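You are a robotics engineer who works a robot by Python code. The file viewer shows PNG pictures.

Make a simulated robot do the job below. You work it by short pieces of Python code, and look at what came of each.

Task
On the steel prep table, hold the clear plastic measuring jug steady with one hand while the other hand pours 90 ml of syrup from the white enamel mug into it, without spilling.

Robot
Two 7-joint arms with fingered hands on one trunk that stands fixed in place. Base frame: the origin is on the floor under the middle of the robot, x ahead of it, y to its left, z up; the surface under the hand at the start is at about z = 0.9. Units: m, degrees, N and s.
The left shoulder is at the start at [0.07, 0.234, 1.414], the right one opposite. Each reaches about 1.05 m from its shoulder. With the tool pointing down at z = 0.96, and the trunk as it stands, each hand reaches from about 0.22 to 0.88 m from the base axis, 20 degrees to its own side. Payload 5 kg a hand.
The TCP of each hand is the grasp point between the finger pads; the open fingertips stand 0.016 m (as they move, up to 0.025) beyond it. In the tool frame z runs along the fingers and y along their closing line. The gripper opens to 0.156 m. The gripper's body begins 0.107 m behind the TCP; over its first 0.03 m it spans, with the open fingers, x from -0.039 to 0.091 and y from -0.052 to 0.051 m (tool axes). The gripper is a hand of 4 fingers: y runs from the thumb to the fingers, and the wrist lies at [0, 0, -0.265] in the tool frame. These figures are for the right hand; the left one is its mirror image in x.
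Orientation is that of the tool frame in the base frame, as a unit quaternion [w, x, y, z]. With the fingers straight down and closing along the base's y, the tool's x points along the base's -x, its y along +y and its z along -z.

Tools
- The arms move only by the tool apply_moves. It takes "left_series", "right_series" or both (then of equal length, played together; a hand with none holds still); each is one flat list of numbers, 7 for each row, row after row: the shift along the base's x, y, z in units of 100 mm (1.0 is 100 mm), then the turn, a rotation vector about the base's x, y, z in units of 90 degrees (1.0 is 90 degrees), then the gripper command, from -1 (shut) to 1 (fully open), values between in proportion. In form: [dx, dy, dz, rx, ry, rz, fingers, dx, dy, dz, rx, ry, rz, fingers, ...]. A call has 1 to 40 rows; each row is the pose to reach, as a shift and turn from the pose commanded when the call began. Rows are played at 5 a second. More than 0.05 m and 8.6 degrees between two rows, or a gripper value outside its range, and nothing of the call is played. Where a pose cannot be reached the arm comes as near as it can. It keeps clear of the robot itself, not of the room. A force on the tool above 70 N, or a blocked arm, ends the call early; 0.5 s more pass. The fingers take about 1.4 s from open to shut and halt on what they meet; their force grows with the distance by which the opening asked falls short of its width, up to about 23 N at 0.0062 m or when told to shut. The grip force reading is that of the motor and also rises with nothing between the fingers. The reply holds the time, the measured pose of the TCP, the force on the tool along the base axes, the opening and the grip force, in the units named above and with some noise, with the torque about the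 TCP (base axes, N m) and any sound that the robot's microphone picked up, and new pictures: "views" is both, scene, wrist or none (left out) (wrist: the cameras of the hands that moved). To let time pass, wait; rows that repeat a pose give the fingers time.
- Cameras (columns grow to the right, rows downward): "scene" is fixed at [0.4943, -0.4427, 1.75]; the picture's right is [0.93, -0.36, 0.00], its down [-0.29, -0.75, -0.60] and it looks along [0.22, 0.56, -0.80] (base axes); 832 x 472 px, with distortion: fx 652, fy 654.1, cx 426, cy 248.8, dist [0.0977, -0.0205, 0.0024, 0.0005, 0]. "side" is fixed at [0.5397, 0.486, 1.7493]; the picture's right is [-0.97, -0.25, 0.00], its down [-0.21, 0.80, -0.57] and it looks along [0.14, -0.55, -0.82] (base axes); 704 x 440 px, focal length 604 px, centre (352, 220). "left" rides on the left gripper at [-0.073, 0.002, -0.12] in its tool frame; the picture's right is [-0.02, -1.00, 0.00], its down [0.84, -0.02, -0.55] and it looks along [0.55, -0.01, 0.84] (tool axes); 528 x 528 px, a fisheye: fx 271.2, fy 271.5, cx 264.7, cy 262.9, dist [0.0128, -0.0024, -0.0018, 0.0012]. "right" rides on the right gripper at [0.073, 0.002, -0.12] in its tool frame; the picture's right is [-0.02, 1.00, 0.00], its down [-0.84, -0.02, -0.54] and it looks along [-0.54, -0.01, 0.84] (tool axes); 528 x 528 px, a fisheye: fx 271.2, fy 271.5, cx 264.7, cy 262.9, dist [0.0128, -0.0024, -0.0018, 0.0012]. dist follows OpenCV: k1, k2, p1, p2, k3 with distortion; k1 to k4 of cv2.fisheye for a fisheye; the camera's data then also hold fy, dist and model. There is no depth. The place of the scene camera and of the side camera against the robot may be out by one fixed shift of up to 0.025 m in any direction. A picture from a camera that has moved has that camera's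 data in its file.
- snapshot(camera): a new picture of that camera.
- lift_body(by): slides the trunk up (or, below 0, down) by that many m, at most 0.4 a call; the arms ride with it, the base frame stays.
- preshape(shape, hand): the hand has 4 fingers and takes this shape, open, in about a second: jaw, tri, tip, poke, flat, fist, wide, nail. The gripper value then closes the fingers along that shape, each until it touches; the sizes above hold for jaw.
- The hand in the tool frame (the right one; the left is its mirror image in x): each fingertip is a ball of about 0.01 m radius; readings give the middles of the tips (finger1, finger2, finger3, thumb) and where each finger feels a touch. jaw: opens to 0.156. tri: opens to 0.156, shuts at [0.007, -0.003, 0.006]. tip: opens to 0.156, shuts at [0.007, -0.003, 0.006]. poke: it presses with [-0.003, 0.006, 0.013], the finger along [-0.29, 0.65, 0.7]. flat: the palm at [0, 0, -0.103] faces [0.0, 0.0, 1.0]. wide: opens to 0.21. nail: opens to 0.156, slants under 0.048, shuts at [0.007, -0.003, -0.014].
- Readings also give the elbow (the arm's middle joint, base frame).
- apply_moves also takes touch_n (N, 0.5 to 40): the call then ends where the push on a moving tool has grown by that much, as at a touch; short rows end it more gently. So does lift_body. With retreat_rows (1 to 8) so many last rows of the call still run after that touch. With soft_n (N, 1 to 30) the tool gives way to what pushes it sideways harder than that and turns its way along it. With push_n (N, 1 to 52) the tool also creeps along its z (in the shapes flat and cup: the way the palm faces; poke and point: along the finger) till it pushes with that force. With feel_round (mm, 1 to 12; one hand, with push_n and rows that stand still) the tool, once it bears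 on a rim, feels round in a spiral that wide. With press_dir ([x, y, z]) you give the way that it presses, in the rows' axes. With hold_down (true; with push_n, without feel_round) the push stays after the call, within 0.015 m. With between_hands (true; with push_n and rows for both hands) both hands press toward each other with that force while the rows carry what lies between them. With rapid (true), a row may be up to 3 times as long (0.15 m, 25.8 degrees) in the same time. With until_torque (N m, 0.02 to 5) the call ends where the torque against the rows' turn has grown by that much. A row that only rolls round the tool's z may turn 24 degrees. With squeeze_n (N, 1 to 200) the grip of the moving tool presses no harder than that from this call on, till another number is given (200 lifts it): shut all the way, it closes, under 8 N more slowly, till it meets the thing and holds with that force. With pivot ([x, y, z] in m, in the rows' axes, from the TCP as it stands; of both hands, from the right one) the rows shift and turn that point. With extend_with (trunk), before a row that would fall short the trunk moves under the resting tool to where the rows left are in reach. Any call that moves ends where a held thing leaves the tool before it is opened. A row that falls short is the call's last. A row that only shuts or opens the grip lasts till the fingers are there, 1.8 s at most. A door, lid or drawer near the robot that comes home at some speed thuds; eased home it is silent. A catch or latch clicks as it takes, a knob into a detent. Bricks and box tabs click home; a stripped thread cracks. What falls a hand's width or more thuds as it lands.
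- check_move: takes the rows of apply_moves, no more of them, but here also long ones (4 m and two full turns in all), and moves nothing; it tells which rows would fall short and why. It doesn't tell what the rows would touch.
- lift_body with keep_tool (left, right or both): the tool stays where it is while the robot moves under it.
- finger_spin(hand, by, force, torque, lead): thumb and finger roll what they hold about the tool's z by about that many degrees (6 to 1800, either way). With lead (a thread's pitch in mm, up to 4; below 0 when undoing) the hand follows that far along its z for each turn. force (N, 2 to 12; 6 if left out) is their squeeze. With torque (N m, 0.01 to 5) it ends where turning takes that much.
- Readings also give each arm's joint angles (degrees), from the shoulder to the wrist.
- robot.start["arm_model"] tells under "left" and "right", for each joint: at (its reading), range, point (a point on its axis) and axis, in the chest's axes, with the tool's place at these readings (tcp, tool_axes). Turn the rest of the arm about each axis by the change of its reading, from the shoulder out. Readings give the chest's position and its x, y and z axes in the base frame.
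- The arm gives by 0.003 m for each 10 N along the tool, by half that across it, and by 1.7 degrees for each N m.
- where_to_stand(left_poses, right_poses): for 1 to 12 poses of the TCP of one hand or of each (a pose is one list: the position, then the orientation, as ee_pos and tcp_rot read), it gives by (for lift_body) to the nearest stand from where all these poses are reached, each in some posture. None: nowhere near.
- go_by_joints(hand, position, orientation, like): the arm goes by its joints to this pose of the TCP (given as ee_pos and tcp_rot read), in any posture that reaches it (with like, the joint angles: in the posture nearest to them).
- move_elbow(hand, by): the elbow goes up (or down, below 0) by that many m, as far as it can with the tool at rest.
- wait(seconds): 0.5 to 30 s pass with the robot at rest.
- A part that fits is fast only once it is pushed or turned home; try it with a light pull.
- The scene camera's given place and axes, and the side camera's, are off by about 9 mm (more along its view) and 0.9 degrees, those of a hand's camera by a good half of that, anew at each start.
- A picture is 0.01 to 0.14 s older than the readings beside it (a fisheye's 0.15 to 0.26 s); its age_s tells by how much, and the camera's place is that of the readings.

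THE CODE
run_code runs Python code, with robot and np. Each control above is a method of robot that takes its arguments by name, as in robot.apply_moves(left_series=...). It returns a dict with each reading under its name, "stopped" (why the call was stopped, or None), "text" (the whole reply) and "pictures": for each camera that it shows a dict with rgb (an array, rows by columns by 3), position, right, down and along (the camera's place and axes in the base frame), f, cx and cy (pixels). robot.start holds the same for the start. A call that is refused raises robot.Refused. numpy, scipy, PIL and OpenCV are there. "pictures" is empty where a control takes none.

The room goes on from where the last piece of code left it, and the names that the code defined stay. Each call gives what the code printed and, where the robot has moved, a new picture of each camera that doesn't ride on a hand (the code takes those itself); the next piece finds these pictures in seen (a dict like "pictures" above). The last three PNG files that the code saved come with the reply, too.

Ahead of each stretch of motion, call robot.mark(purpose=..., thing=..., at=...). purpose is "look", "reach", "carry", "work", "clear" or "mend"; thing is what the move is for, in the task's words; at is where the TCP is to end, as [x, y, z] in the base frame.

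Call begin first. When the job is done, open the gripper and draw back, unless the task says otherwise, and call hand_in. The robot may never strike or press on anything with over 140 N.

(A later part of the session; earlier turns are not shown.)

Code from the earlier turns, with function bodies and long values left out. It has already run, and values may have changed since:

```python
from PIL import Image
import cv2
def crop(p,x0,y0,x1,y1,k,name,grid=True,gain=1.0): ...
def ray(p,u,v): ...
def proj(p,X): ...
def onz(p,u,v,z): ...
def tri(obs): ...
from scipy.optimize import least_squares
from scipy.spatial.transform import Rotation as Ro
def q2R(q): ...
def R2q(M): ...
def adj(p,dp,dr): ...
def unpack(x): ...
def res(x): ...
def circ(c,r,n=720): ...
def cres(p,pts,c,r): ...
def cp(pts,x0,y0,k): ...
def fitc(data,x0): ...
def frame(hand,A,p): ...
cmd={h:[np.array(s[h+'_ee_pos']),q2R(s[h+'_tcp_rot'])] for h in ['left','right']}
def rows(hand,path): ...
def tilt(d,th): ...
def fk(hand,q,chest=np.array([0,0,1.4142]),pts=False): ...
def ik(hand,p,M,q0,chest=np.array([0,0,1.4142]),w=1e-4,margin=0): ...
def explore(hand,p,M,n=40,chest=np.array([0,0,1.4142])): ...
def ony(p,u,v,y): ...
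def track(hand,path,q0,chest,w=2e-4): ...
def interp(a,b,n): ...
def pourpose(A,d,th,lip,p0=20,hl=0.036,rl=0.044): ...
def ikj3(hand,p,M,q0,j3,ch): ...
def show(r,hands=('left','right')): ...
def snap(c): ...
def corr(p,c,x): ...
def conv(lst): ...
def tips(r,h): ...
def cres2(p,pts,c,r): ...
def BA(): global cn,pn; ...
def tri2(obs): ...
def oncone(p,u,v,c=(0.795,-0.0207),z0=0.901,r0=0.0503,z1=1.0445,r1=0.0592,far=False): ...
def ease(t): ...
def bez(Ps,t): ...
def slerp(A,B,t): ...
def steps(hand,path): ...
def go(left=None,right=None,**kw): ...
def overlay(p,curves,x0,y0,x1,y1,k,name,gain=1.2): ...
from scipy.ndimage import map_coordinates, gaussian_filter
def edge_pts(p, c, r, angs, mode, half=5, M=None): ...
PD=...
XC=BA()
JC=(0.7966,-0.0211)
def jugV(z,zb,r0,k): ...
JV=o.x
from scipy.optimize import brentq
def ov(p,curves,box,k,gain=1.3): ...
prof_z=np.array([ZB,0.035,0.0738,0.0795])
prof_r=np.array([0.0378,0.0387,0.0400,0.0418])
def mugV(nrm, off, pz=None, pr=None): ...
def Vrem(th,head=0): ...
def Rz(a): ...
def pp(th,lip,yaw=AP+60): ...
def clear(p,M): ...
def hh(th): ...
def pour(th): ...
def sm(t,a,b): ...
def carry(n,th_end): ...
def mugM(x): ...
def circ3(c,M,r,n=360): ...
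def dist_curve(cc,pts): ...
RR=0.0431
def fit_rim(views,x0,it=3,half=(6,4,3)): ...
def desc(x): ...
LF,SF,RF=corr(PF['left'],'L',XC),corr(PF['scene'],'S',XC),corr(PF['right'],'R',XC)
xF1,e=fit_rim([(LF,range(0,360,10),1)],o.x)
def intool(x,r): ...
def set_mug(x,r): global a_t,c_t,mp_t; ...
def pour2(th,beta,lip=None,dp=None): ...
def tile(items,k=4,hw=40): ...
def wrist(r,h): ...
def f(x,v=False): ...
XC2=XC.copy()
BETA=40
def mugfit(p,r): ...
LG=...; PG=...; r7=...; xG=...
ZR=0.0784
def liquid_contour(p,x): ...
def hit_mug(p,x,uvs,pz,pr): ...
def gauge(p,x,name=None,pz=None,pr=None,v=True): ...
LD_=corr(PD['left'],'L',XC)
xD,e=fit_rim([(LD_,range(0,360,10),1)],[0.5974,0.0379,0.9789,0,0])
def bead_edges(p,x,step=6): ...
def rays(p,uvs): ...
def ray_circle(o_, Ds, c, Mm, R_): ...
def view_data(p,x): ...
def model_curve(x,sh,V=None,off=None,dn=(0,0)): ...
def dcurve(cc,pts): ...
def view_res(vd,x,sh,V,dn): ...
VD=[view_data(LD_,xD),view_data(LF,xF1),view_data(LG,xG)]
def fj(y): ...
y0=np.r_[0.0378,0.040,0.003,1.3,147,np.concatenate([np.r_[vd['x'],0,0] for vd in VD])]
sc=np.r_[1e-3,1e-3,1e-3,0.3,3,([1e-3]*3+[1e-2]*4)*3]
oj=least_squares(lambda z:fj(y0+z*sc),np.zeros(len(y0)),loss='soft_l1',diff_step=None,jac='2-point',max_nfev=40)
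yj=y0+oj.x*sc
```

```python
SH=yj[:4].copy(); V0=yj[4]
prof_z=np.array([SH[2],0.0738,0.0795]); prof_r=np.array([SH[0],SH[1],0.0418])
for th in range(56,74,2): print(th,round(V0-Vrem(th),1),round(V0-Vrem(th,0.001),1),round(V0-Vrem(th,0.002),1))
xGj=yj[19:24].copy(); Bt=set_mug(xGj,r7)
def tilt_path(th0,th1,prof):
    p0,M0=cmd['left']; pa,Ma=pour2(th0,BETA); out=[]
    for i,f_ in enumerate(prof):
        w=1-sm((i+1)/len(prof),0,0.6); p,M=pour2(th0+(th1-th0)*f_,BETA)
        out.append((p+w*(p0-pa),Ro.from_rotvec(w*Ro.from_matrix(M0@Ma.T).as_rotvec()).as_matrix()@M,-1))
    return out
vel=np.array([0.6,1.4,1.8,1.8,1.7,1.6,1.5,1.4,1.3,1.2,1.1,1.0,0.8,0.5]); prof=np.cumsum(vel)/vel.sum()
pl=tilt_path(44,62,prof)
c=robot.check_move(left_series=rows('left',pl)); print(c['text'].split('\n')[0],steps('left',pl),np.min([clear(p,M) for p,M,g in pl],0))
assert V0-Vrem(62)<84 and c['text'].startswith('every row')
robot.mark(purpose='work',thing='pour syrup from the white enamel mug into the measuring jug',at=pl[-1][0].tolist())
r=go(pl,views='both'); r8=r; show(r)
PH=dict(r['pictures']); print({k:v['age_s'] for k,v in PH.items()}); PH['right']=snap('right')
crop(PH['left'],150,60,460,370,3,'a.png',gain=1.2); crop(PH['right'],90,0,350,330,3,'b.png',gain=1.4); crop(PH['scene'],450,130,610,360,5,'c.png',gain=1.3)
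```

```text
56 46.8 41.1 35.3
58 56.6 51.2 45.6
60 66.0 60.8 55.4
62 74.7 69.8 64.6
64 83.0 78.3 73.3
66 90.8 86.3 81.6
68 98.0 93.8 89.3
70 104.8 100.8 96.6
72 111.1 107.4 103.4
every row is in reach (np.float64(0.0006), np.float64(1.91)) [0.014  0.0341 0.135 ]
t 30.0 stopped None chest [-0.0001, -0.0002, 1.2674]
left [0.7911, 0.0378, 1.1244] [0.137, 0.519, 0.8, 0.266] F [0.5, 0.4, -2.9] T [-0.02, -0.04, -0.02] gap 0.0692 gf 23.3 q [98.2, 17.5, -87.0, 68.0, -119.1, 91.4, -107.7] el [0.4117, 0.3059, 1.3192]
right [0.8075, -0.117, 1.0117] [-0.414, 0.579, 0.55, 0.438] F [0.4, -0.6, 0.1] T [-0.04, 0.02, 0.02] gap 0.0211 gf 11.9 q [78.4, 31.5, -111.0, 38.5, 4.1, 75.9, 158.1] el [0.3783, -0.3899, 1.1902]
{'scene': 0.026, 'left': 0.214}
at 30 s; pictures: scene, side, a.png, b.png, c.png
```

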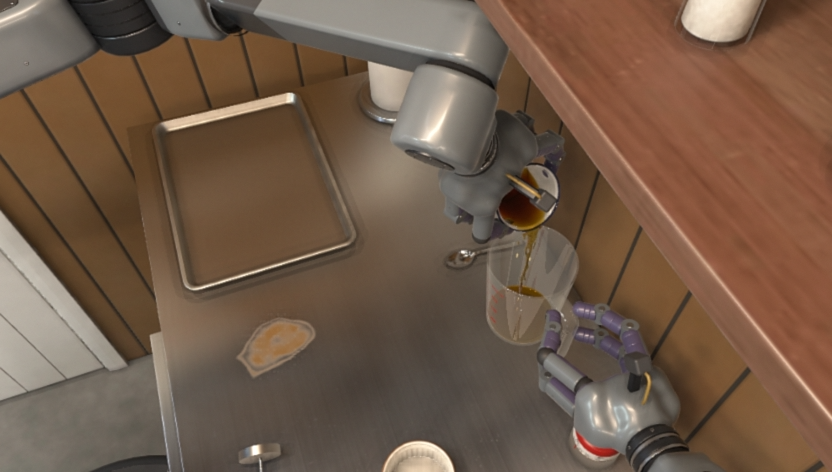

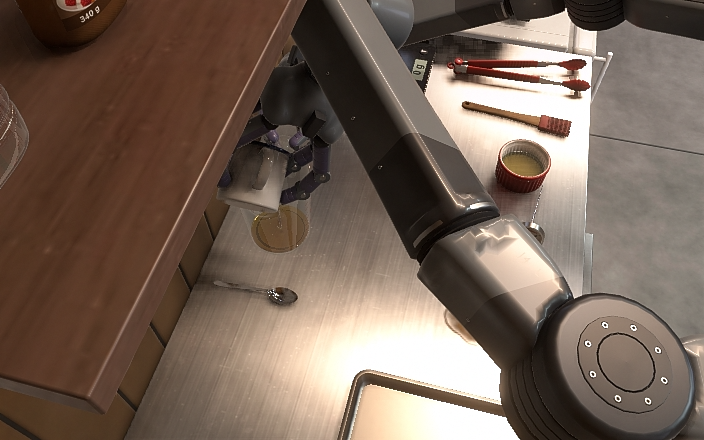

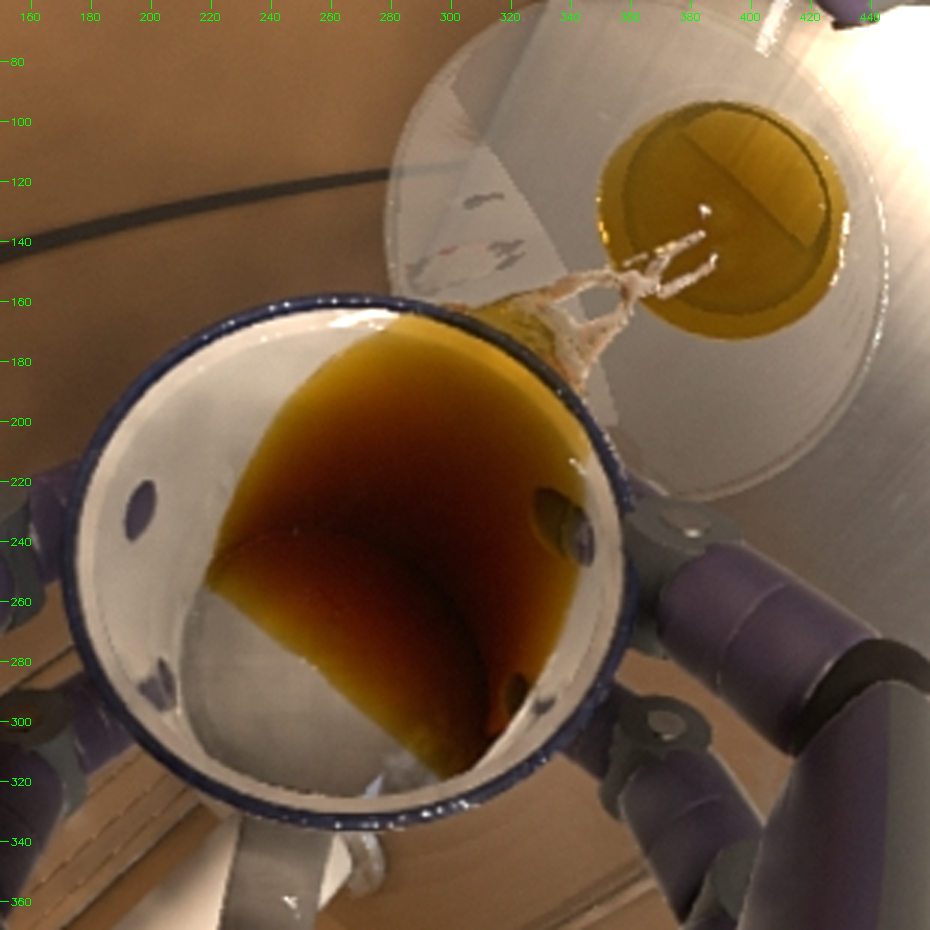

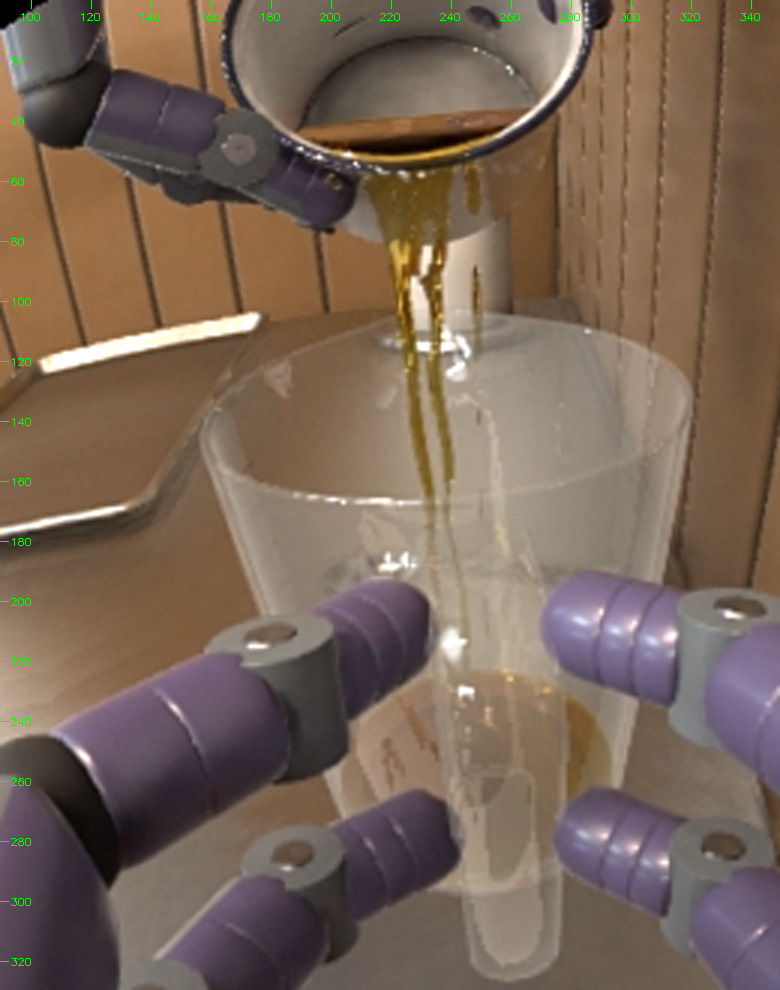

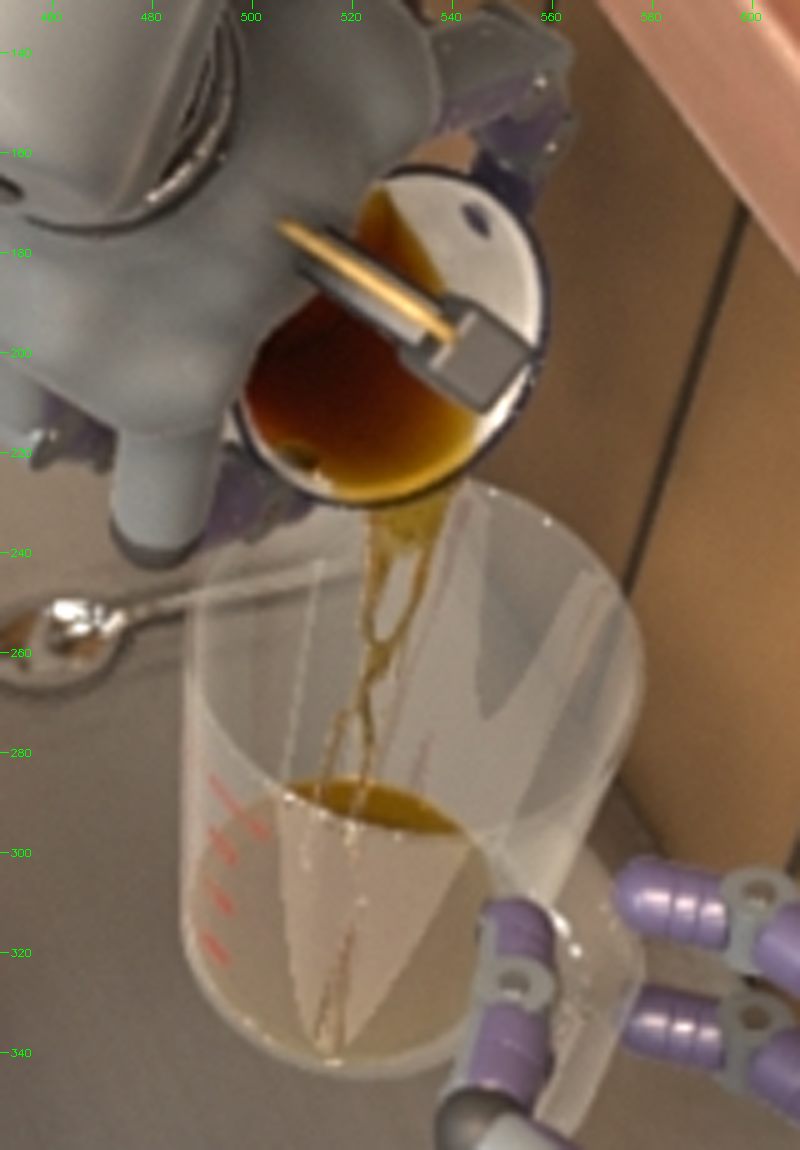

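```python
PI={c:snap(c) for c in ['left','right','scene']}
def guess(r):
    M=q2R(r['left_tcp_rot']); a=M@a_t; c=np.array(r['left_ee_pos'])+M@c_t
    ax=np.cross([0,0,1],a); ax=ax/np.linalg.norm(ax)*np.arccos(a[2]); return np.r_[c,ax[:2]]
def vgauge(praw,r,V_,name=None,x0=None):
    p=corr(praw,'L',XC); x=guess(r) if x0 is None else x0
    x,e=fit_rim([(p,range(0,360,10),1)],x); vd=view_data(p,x)
    # drop points at the lip and on the flare
    k=ray_circle(p['position'],vd['Dl'],x[:3]-0.0045*mugM(x)[:,2],mugM(x),0.0403)<-0.001; vd['uv']=vd['uv'][k]; vd['Dl']=vd['Dl'][k]
    y0=np.r_[x,0,0,V_]; sc=np.r_[[1e-3]*3,[1e-2]*4,3]
    o=least_squares(lambda z:(lambda y:np.r_[view_res(vd,y[:5],SH,y[7],y[5:7]),np.repeat(y[5:7]/0.02,9)])(y0+z*sc),np.zeros(8),loss='soft_l1',max_nfev=30); y=y0+o.x*sc
    cur,off,up,pz,pr=model_curve(y[:5],SH,y[7],dn=y[5:7]); head=off-(up[2]*0.0795-np.hypot(*up[:2])*0.0418)
    print('V',round(y[7],1),'poured',round(V0-y[7],1),'tilt,dir',np.round(desc(y[:5])[:2],1),'dn',np.round(np.degrees(y[5:7]),1),'head mm',round(head*1000,1),'mad',np.median(np.abs(o.fun)).round(2),intool(y[:5],r)[2])
    if name: overlay(p,[cur[::8],circ3(y[:3]-(ZR-SH[2])*mugM(y)[:,2],mugM(y),SH[0],60)],160,140,380,350,4,name,1.3)
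    return y,vd
yH,vdH=vgauge(PH['left'],r8,85); yI,vdI=vgauge(PI['left'],r8,78,'a.png')
crop(PI['right'],190,200,310,310,9,'b.png',gain=1.5); crop(PI['scene'],475,210,590,360,7,'c.png',gain=1.4)
```

```text
V 107.2 poured 33.8 tilt,dir [ 61.4 -87.6] dn [1.5 0.4] head mm 5.7 mad 0.77 38.6
V 86.7 poured 54.3 tilt,dir [ 61.8 -87.5] dn [1.2 0.2] head mm 2.7 mad 0.81 38.2
at 32 s; pictures: a.png, b.png, c.png
```

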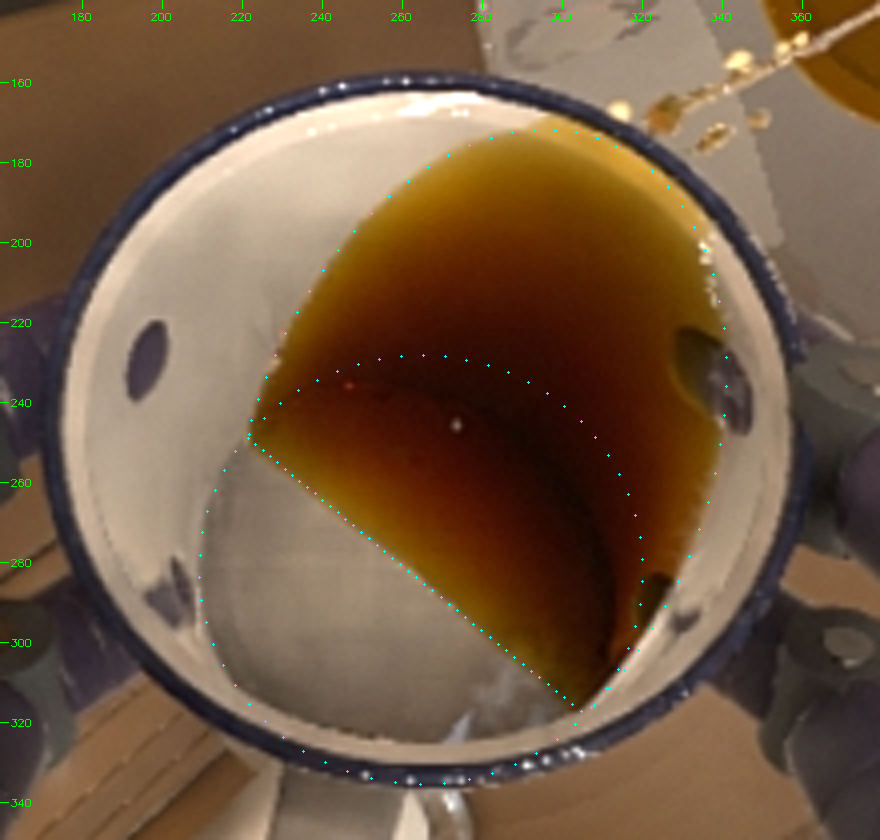

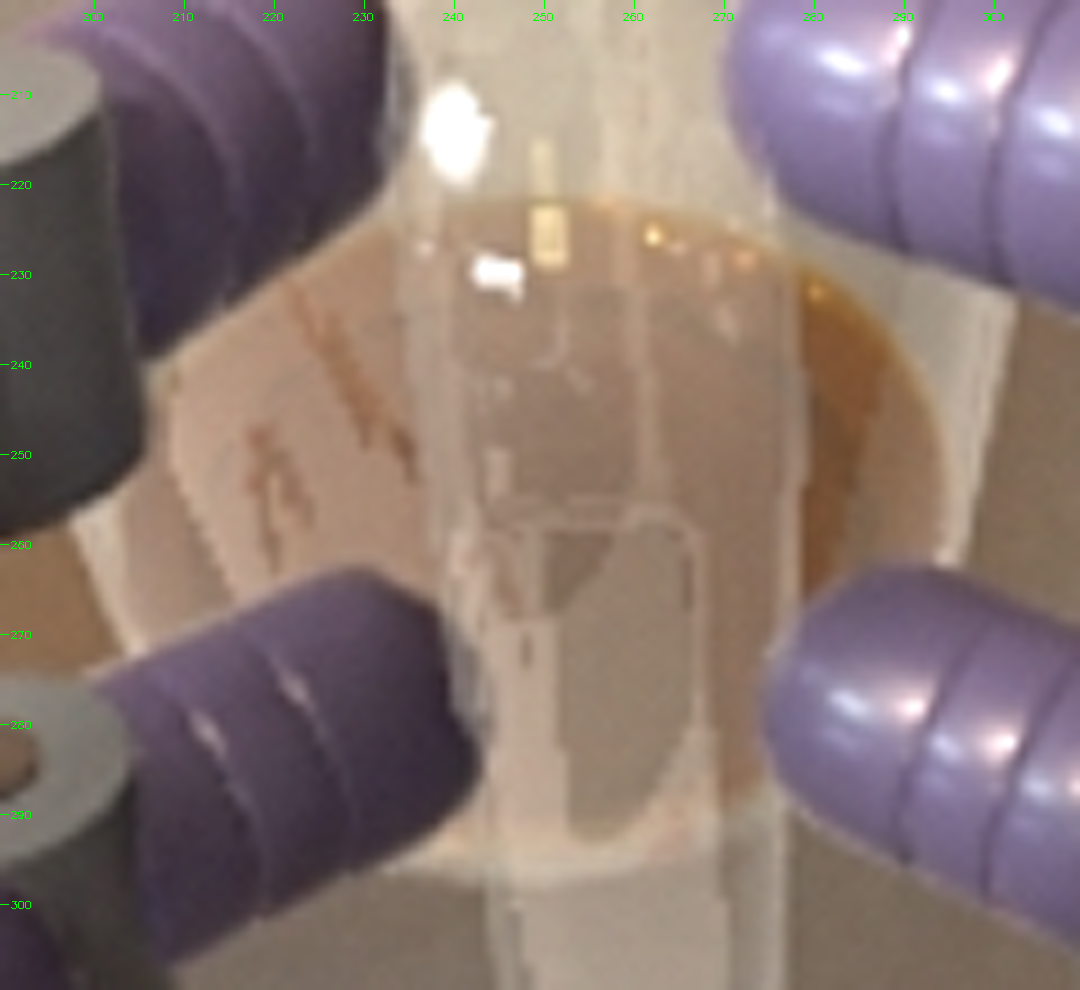

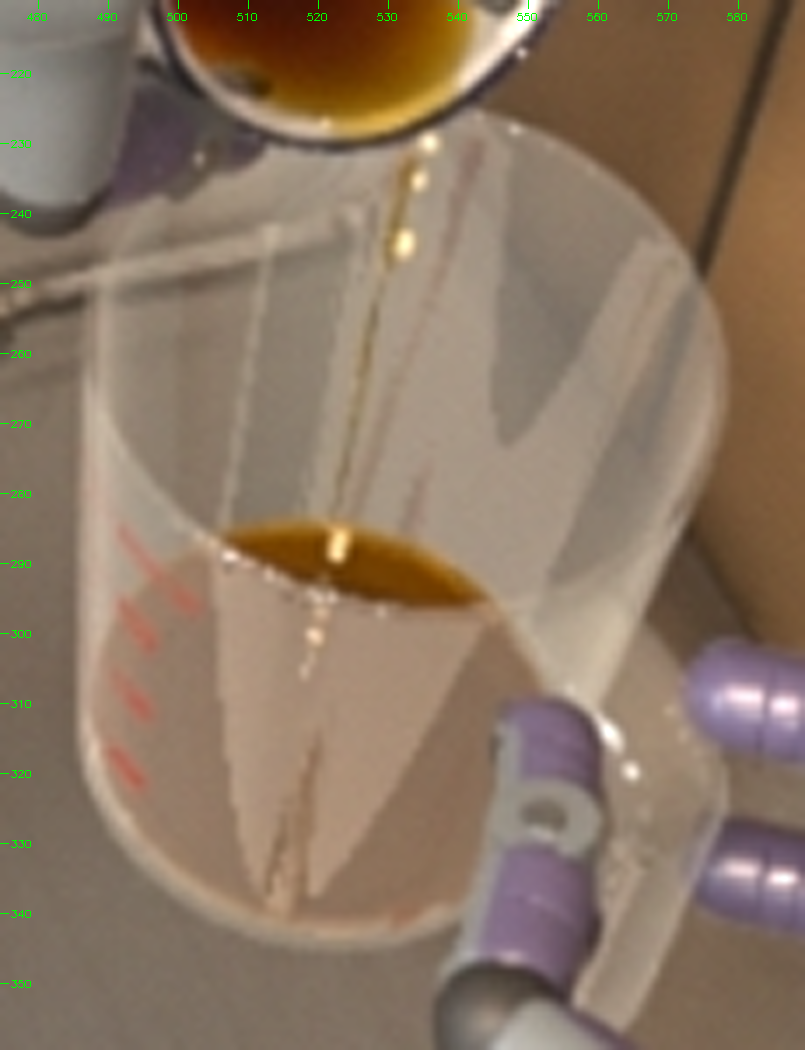

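```python
def jug_r(z): return JV[1]+JV[2]*(z-JV[0])
def chroma(p):
    im=p['rgb'].astype(float); return (im[...,0]-im[...,2])/(im.sum(2)+1)
def edge_on(p,c,r,angs,img,sign,half=4):
    out=[]; cc=proj(p,np.array(c))[0]
    for a in np.radians(angs):
        X_=np.array(c)+r*np.array([np.cos(a),np.sin(a),0]); T=np.array([-np.sin(a),np.cos(a),0])
        u,u2=proj(p,np.array([X_,X_+1e-3*T])); t=(u2-u)/np.linalg.norm(u2-u); nn=np.array([t[1],-t[0]])
        if nn@(u-cc)<0: nn=-nn
        ss=np.arange(-half,half+.01,0.1); pr=0
        for k in (-1,0,1):
            q_=u+ss[:,None]*nn+k*t; pr=pr+map_coordinates(img,[q_[:,1],q_[:,0]],order=3,prefilter=False)
        i=np.argmax(sign*np.gradient(pr))
        if 2<i<len(ss)-3: out.append(u+ss[i]*nn)
    return np.array(out)
def jlevel(PP,z0=0.911,names='abc'):
    Rr,Ss,Ll=corr(PP['right'],'R',XC),corr(PP['scene'],'S',XC2),corr(PP['left'],'L',XC)
    c=np.array([JC[0]+0.001,JC[1]]); z=z0
    for it in range(2):
        E=[(Rr,edge_on(Rr,[*c,z],jug_r(z),list(range(-8,36,4))+list(range(50,110,4))+list(range(170,200,6)),chroma(Rr),-1)),
           (Ss,edge_on(Ss,[*c,z],jug_r(z),range(-5,150,5),chroma(Ss),-1,3)),
           (Ll,edge_on(Ll,[*c,z],jug_r(z),range(0,360,10),chroma(Ll),-1,5))]
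        # near edge of the syrup's foot
        F=[(Ss,edge_on(Ss,[*c,JV[0]+0.001],jug_r(JV[0]),range(-175,-75,5),chroma(Ss),-1,2.5))]
        def f(y): return np.concatenate([dcurve(proj(p,circ([y[0],y[1],y[2]],jug_r(y[2]),360)),e) for p,e in E])
        o=least_squares(f,[*c,z],x_scale=1e-3,loss='soft_l1',f_scale=0.3); c=o.x[:2]; z=o.x[2]
    print('joint',np.round(o.x,4),'V',round(jugV(z,*JV),1),np.median(np.abs(o.fun)).round(2))
    for (p,e),nm in zip(E[:2],'RS'):
        o2=least_squares(lambda y:dcurve(proj(p,circ([JC[0]+0.001,JC[1],y[0]],jug_r(y[0]),360)),e),[z],x_scale=1e-3,loss='soft_l1',f_scale=0.3); print(nm,'fixed centre',o2.x.round(4),round(jugV(o2.x[0],*JV),1))
    for (p,e),box,k,nm in zip(E,[(190,200,310,310),(475,270,570,355),(330,70,450,190)],[8,10,8],names):
        overlay(p,[circ([*c,z],jug_r(z),60),circ([*c,0.901],0.0503,30)],*box,k,nm+'.png',1.5)
    return c,z,E
cI,zI,EI=jlevel(PI)
```

```text
joint [ 0.798  -0.0226  0.9108] V 59.7 0.38
R fixed centre [0.9106] 57.8
S fixed centre [0.9087] 44.3
at 32 s; pictures: a.png, b.png, c.png
```

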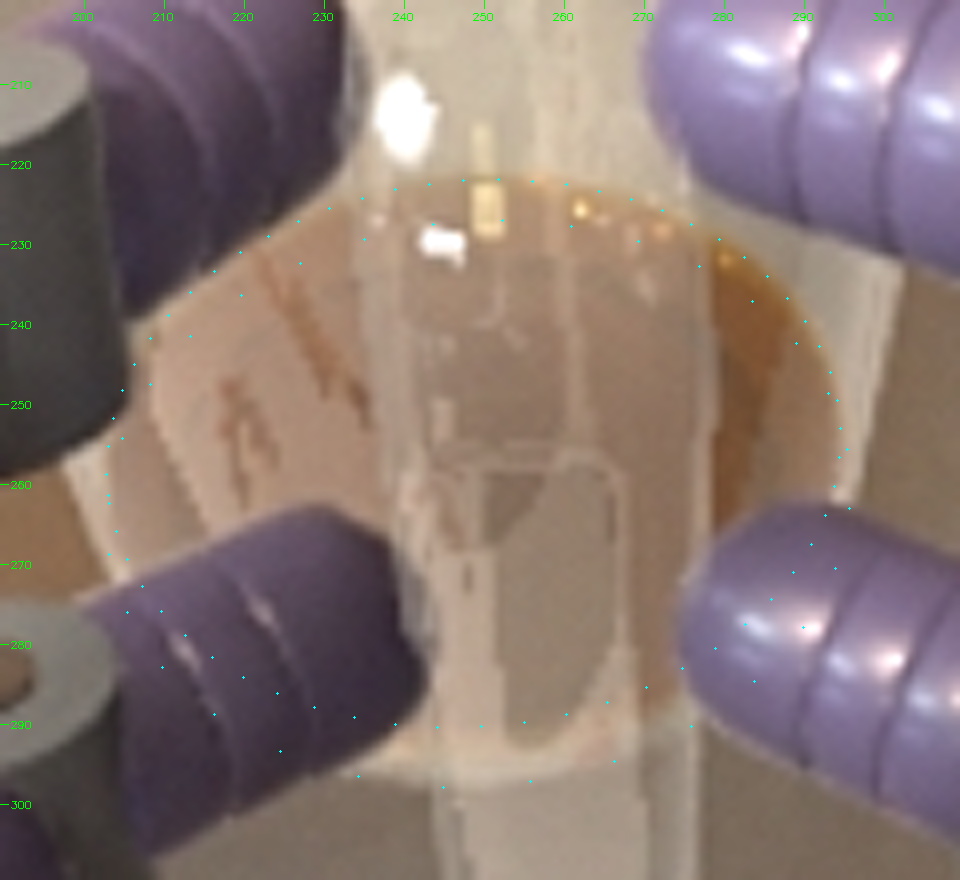

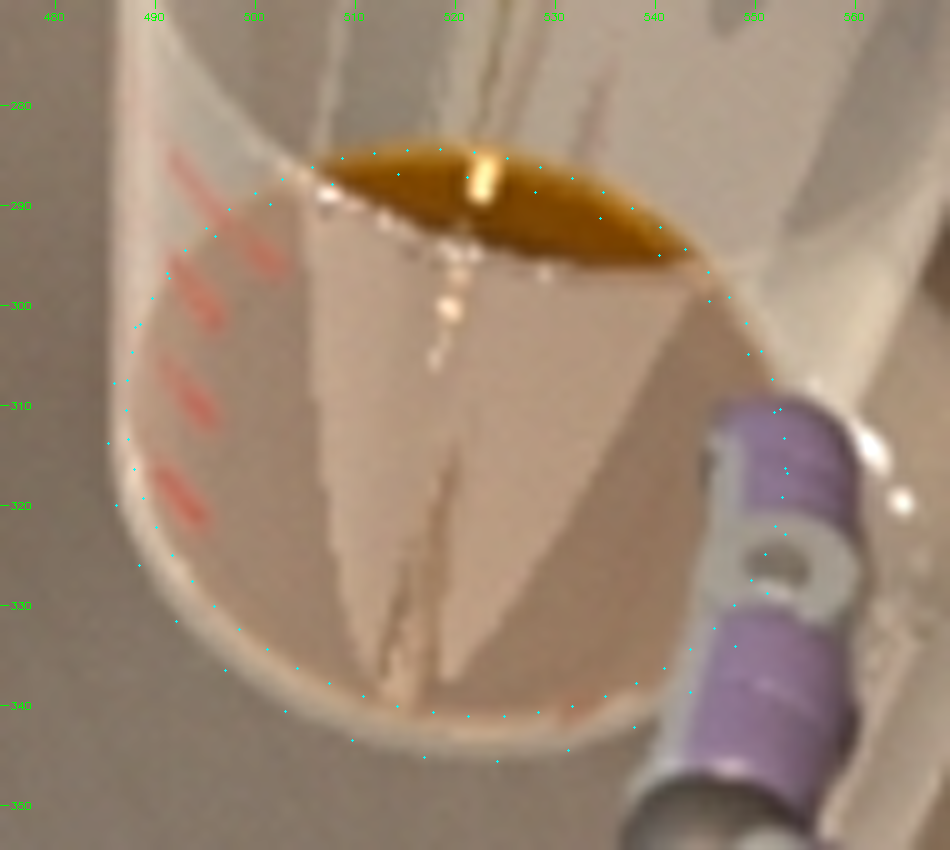

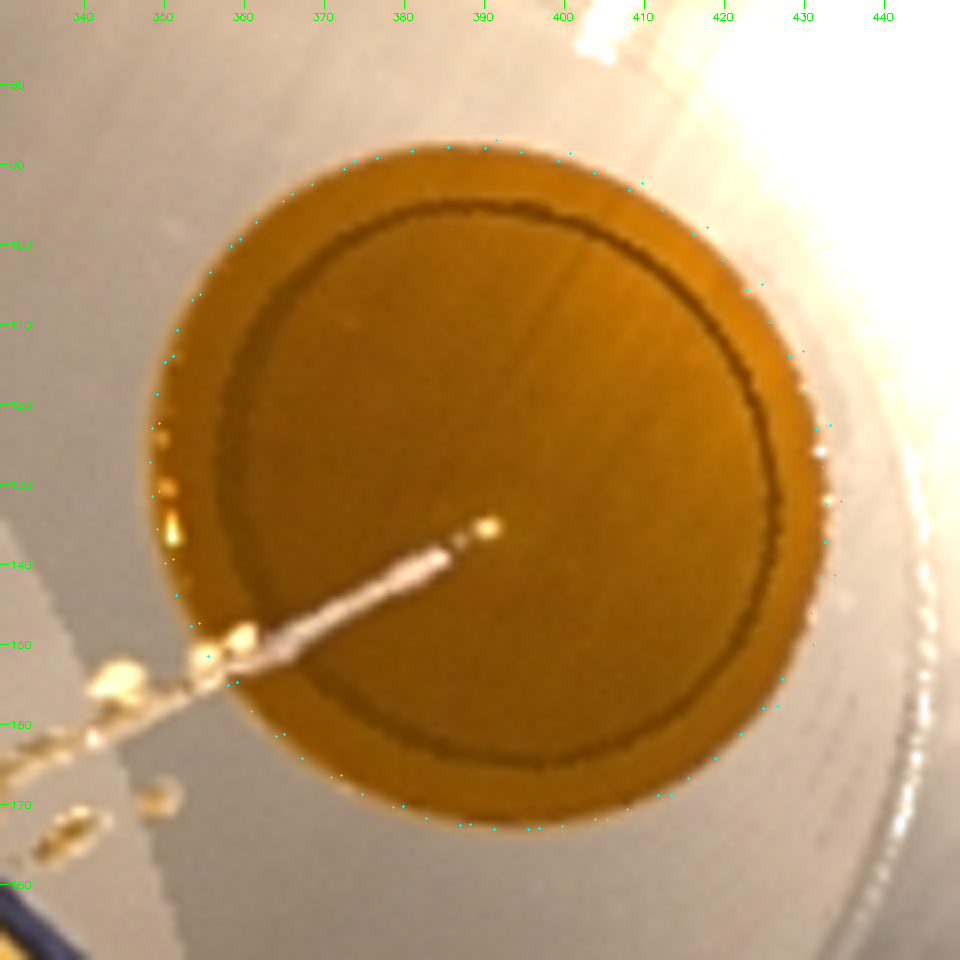

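```python
PJ={c:snap(c) for c in ['left','right','scene']}
yJ,vdJ=vgauge(PJ['left'],r8,82,None)
cJ,zJ,EJ=jlevel(PJ,names='xyz')
crop(PJ['left'],150,60,460,370,3,'a.png',gain=1.2); crop(PJ['right'],90,0,350,330,3,'b.png',gain=1.4); crop(PJ['scene'],450,130,610,360,4,'c.png',gain=1.3)
```

```text
V 86.0 poured 55.0 tilt,dir [ 61.7 -87.6] dn [1.3 0.2] head mm 2.4 mad 0.87 38.3
joint [ 0.7982 -0.0226  0.9099] V 52.8 0.39
R fixed centre [0.9101] 54.6
S fixed centre [0.9086] 43.2
at 33 s; pictures: a.png, b.png, c.png
```

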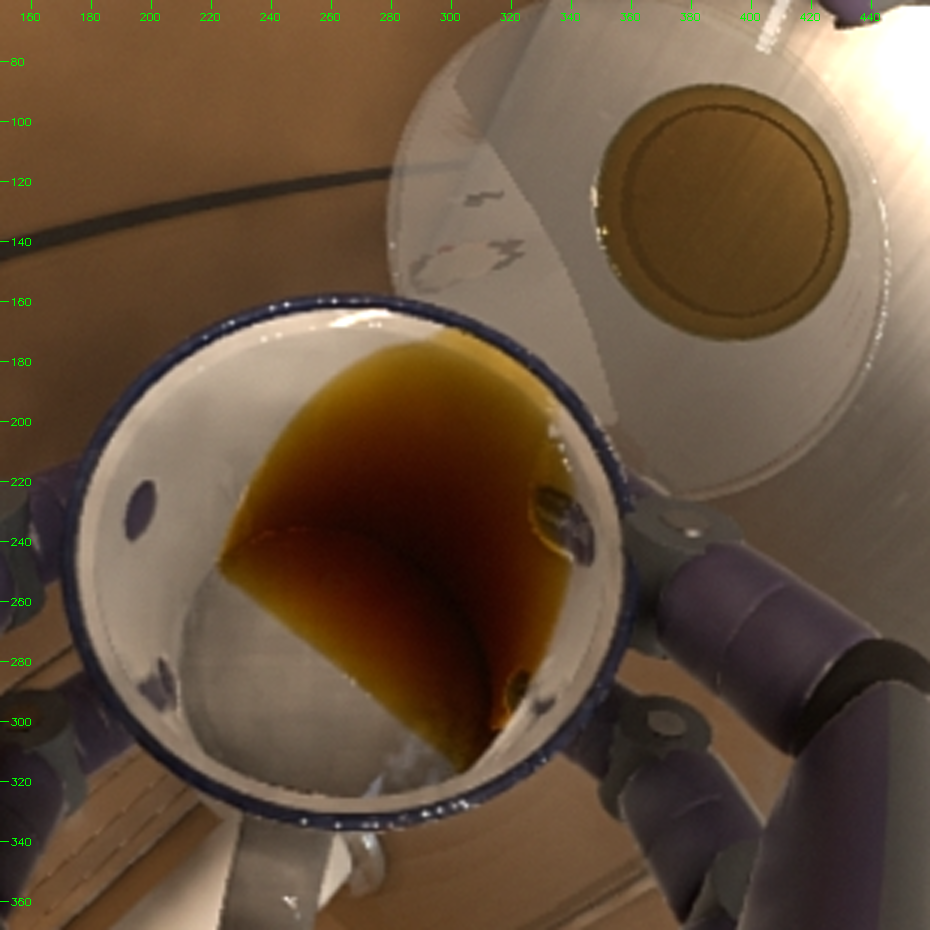

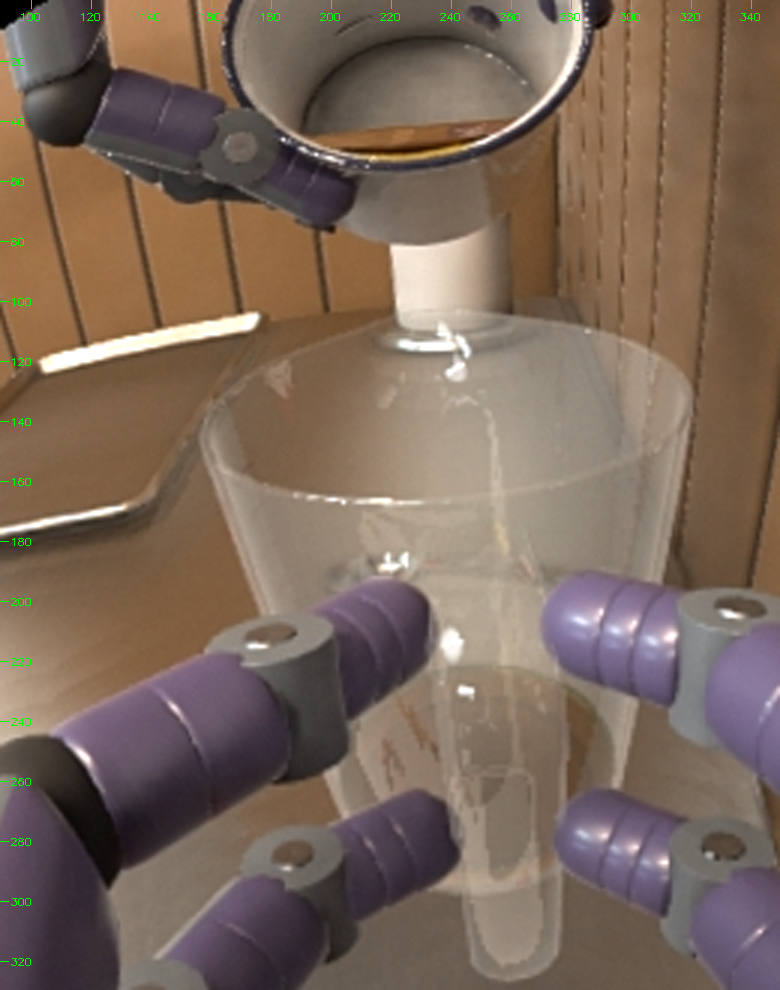

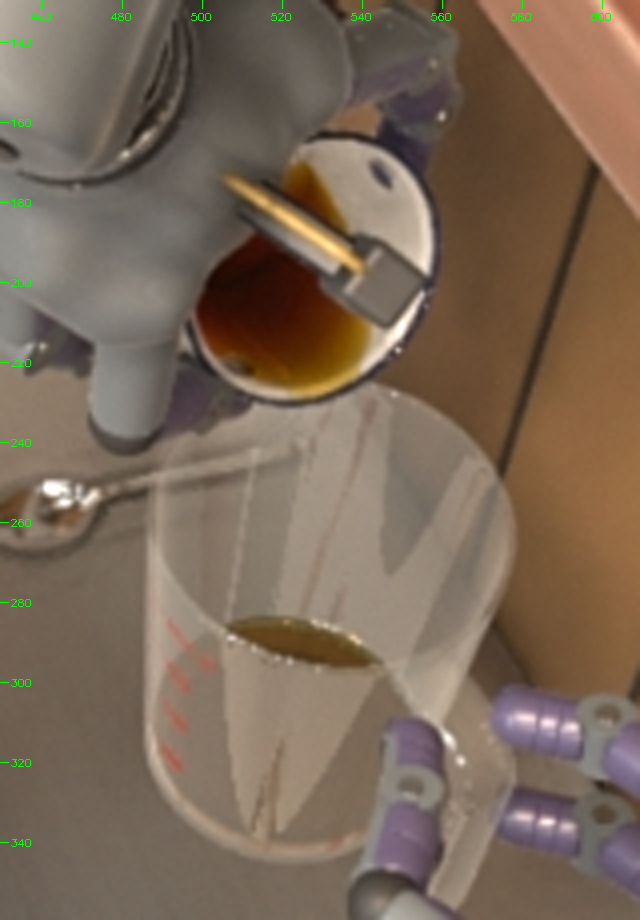

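```python
def bottom_edge(p,x,sh):
    Mm=mugM(x); c=x[:3]-(ZR-sh[2])*Mm[:,2]; g=p['rgb'].astype(float).mean(2); out=[]; cc=proj(p,c)[0]
    for u,u2 in zip(*[proj(p,circ3(c,Mm,sh[0],720))[k::12] for k in (0,1)]):
        if not(u[0]<222 and 256<u[1]<306): continue
        t=(u2-u)/np.linalg.norm(u2-u); nn=np.array([t[1],-t[0]]); nn*=np.sign(nn@(u-cc)); ss=np.arange(-4,2.5,0.1); pr=0
        for k in (-1,0,1):
            q_=u+ss[:,None]*nn+k*t; pr=pr+map_coordinates(g,[q_[:,1],q_[:,0]],order=3,prefilter=False)
        out.append(u+ss[np.argmax(np.gradient(pr))]*nn)
    return np.array(out)
be=bottom_edge(vdJ['p'],yJ[:5],SH); print(np.round(dcurve(proj(vdJ['p'],circ3(yJ[:3]-(ZR-SH[2])*mugM(yJ)[:,2],mugM(yJ),SH[0],720)),be),1))
VD2=VD+[vdJ]
def fj2(y,wd=0.02):
    sh=y[:4]; r=[]
    for i,vd in enumerate(VD2):
        x=y[6+7*i:11+7*i]; dn=y[11+7*i:13+7*i]; r+=[view_res(vd,x,sh,y[4] if i<3 else y[5],dn),np.repeat(dn/wd,9)]
    r+=[np.repeat(y[9:11]/0.02,9),np.repeat(y[11:13]/0.005,9)]
    return np.concatenate(r)
for wd in (0.02,0.004):
    y0=np.r_[yj[:5],yJ[7],yj[5:],yJ[:7]]; sc=np.r_[1e-3,1e-3,1e-3,0.3,3,3,([1e-3]*3+[1e-2]*4)*4]
    oj=least_squares(lambda z:fj2(y0+z*sc,wd),np.zeros(len(y0)),loss='soft_l1',max_nfev=30); y2=y0+oj.x*sc
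    print(wd,np.round(y2[:6],5),'poured',round(y2[4]-y2[5],1),oj.cost); print([np.round(desc(y2[6+7*i:11+7*i])[:2],1) for i in range(4)],np.round(np.degrees(y2[6:].reshape(4,7)[:,5:]),1).tolist())
    cur,off,up,pz,pr=model_curve(y2[27:32],y2[:4],y2[5],dn=y2[32:34]); pr=np.array([pr[0],pr[1],0.0418]); th=np.degrees(np.arccos(up[2])); head=off-(up[2]*0.0795-np.hypot(*up[:2])*0.0418)
    def vr(t): t=np.radians(t); n=np.array([-np.sin(t),0,np.cos(t)]); return mugV(n,n@[0.0418,0,0.0795]+head,pz,pr)
    print('tilt',th,'head',head,[(d,round(y2[4]-vr(th+d),1)) for d in (0,6,7,8,9,10)])
overlay(vdJ['p'],[cur[::8],be@np.zeros((2,3))+[[0,0,0]]],160,140,380,350,4,'a.png',1.3)
```

```text
[-0.9 -0.5 -0.9 -0.3  0.4 -0.5 -0.3 -1.  -0.7 -0.8]
0.02 [  0.03906   0.03926   0.00478   1.23398 142.38036  86.28361] poured 56.1 444.1605991266962
[array([0.5, 5. ]), array([ 34. , -97.7]), array([ 43.9, -91.6]), array([ 61.5, -87.5])] [[-0.2, 0.1], [-0.6, -0.5], [0.6, 0.4], [0.9, 0.2]]
tilt 60.5690040801976 head 0.002648787007989521 [(0, np.float64(56.0)), (6, np.float64(82.3)), (7, np.float64(86.3)), (8, np.float64(90.1)), (9, np.float64(93.9)), (10, np.float64(97.5))]
0.004 [  0.03927   0.03911   0.00403   1.23167 146.67987  87.84303] poured 58.8 486.1887468559022
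[array([0.5, 9.5]), array([ 33.9, -97.7]), array([ 43.7, -91.7]), array([ 61.5, -87.6])] [[-0.1, 0.1], [-0.5, -0.1], [0.1, 0.2], [0.2, 0.1]]
tilt 61.208446562041246 head 0.0030681010752606546 [(0, np.float64(58.7)), (6, np.float64(85.5)), (7, np.float64(89.5)), (8, np.float64(93.4)), (9, np.float64(97.2)), (10, np.float64(100.9))]
at 33 s; pictures: a.png
```

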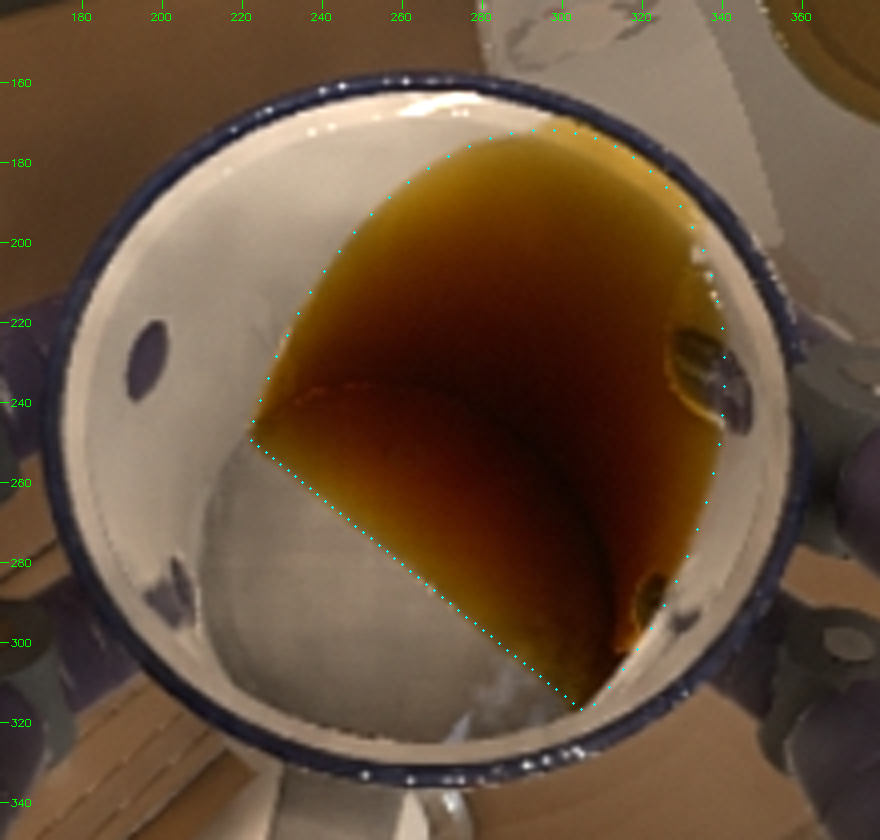

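```python
TH=69.8
pl=tilt_path(62,TH,[ease(t) for t in np.linspace(0,1,8)[1:]])
c=robot.check_move(left_series=rows('left',pl)); print(c['text'].split('\n')[0],steps('left',pl),np.min([clear(p,M) for p,M,g in pl],0))
assert c['text'].startswith('every row')
robot.mark(purpose='work',thing='pour syrup from the white enamel mug into the measuring jug',at=pl[-1][0].tolist())
r=go(pl); r=robot.wait(seconds=2.5); r9=r; show(r); print(r.get('left_mean force'),r.get('right_mean force'))
PK={c:snap(c) for c in ['left','right','scene']}
crop(PK['left'],150,40,460,350,3,'a.png',gain=1.2); crop(PK['right'],90,0,350,330,3,'b.png',gain=1.4); crop(PK['scene'],450,130,610,360,4,'c.png',gain=1.3)
```

```text
every row is in reach (np.float64(0.0008), np.float64(1.66)) [0.0181 0.0333 0.126 ]
t 37.8 stopped None chest [-0.0001, -0.0002, 1.2674]
left [0.7923, 0.0343, 1.1248] [0.097, 0.528, 0.782, 0.318] F [-1.4, -0.8, -2.6] T [-0.04, -0.01, -0.02] gap 0.0691 gf 22.5 q [99.7, 12.3, -90.1, 63.8, -121.4, 95.1, -110.2] el [0.4148, 0.2753, 1.3266]
right [0.8075, -0.117, 1.0117] [-0.414, 0.579, 0.55, 0.438] F [0.2, -0.1, -0.4] T [-0.02, 0.06, -0.02] gap 0.0211 gf 12.2 q [78.4, 31.5, -111.0, 38.5, 4.1, 75.9, 158.1] el [0.3783, -0.3899, 1.1902]
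[0.12, 0.0, -2.33] [-0.02, 0.32, 0.02]
at 38 s; pictures: scene, side, a.png, b.png, c.png
```

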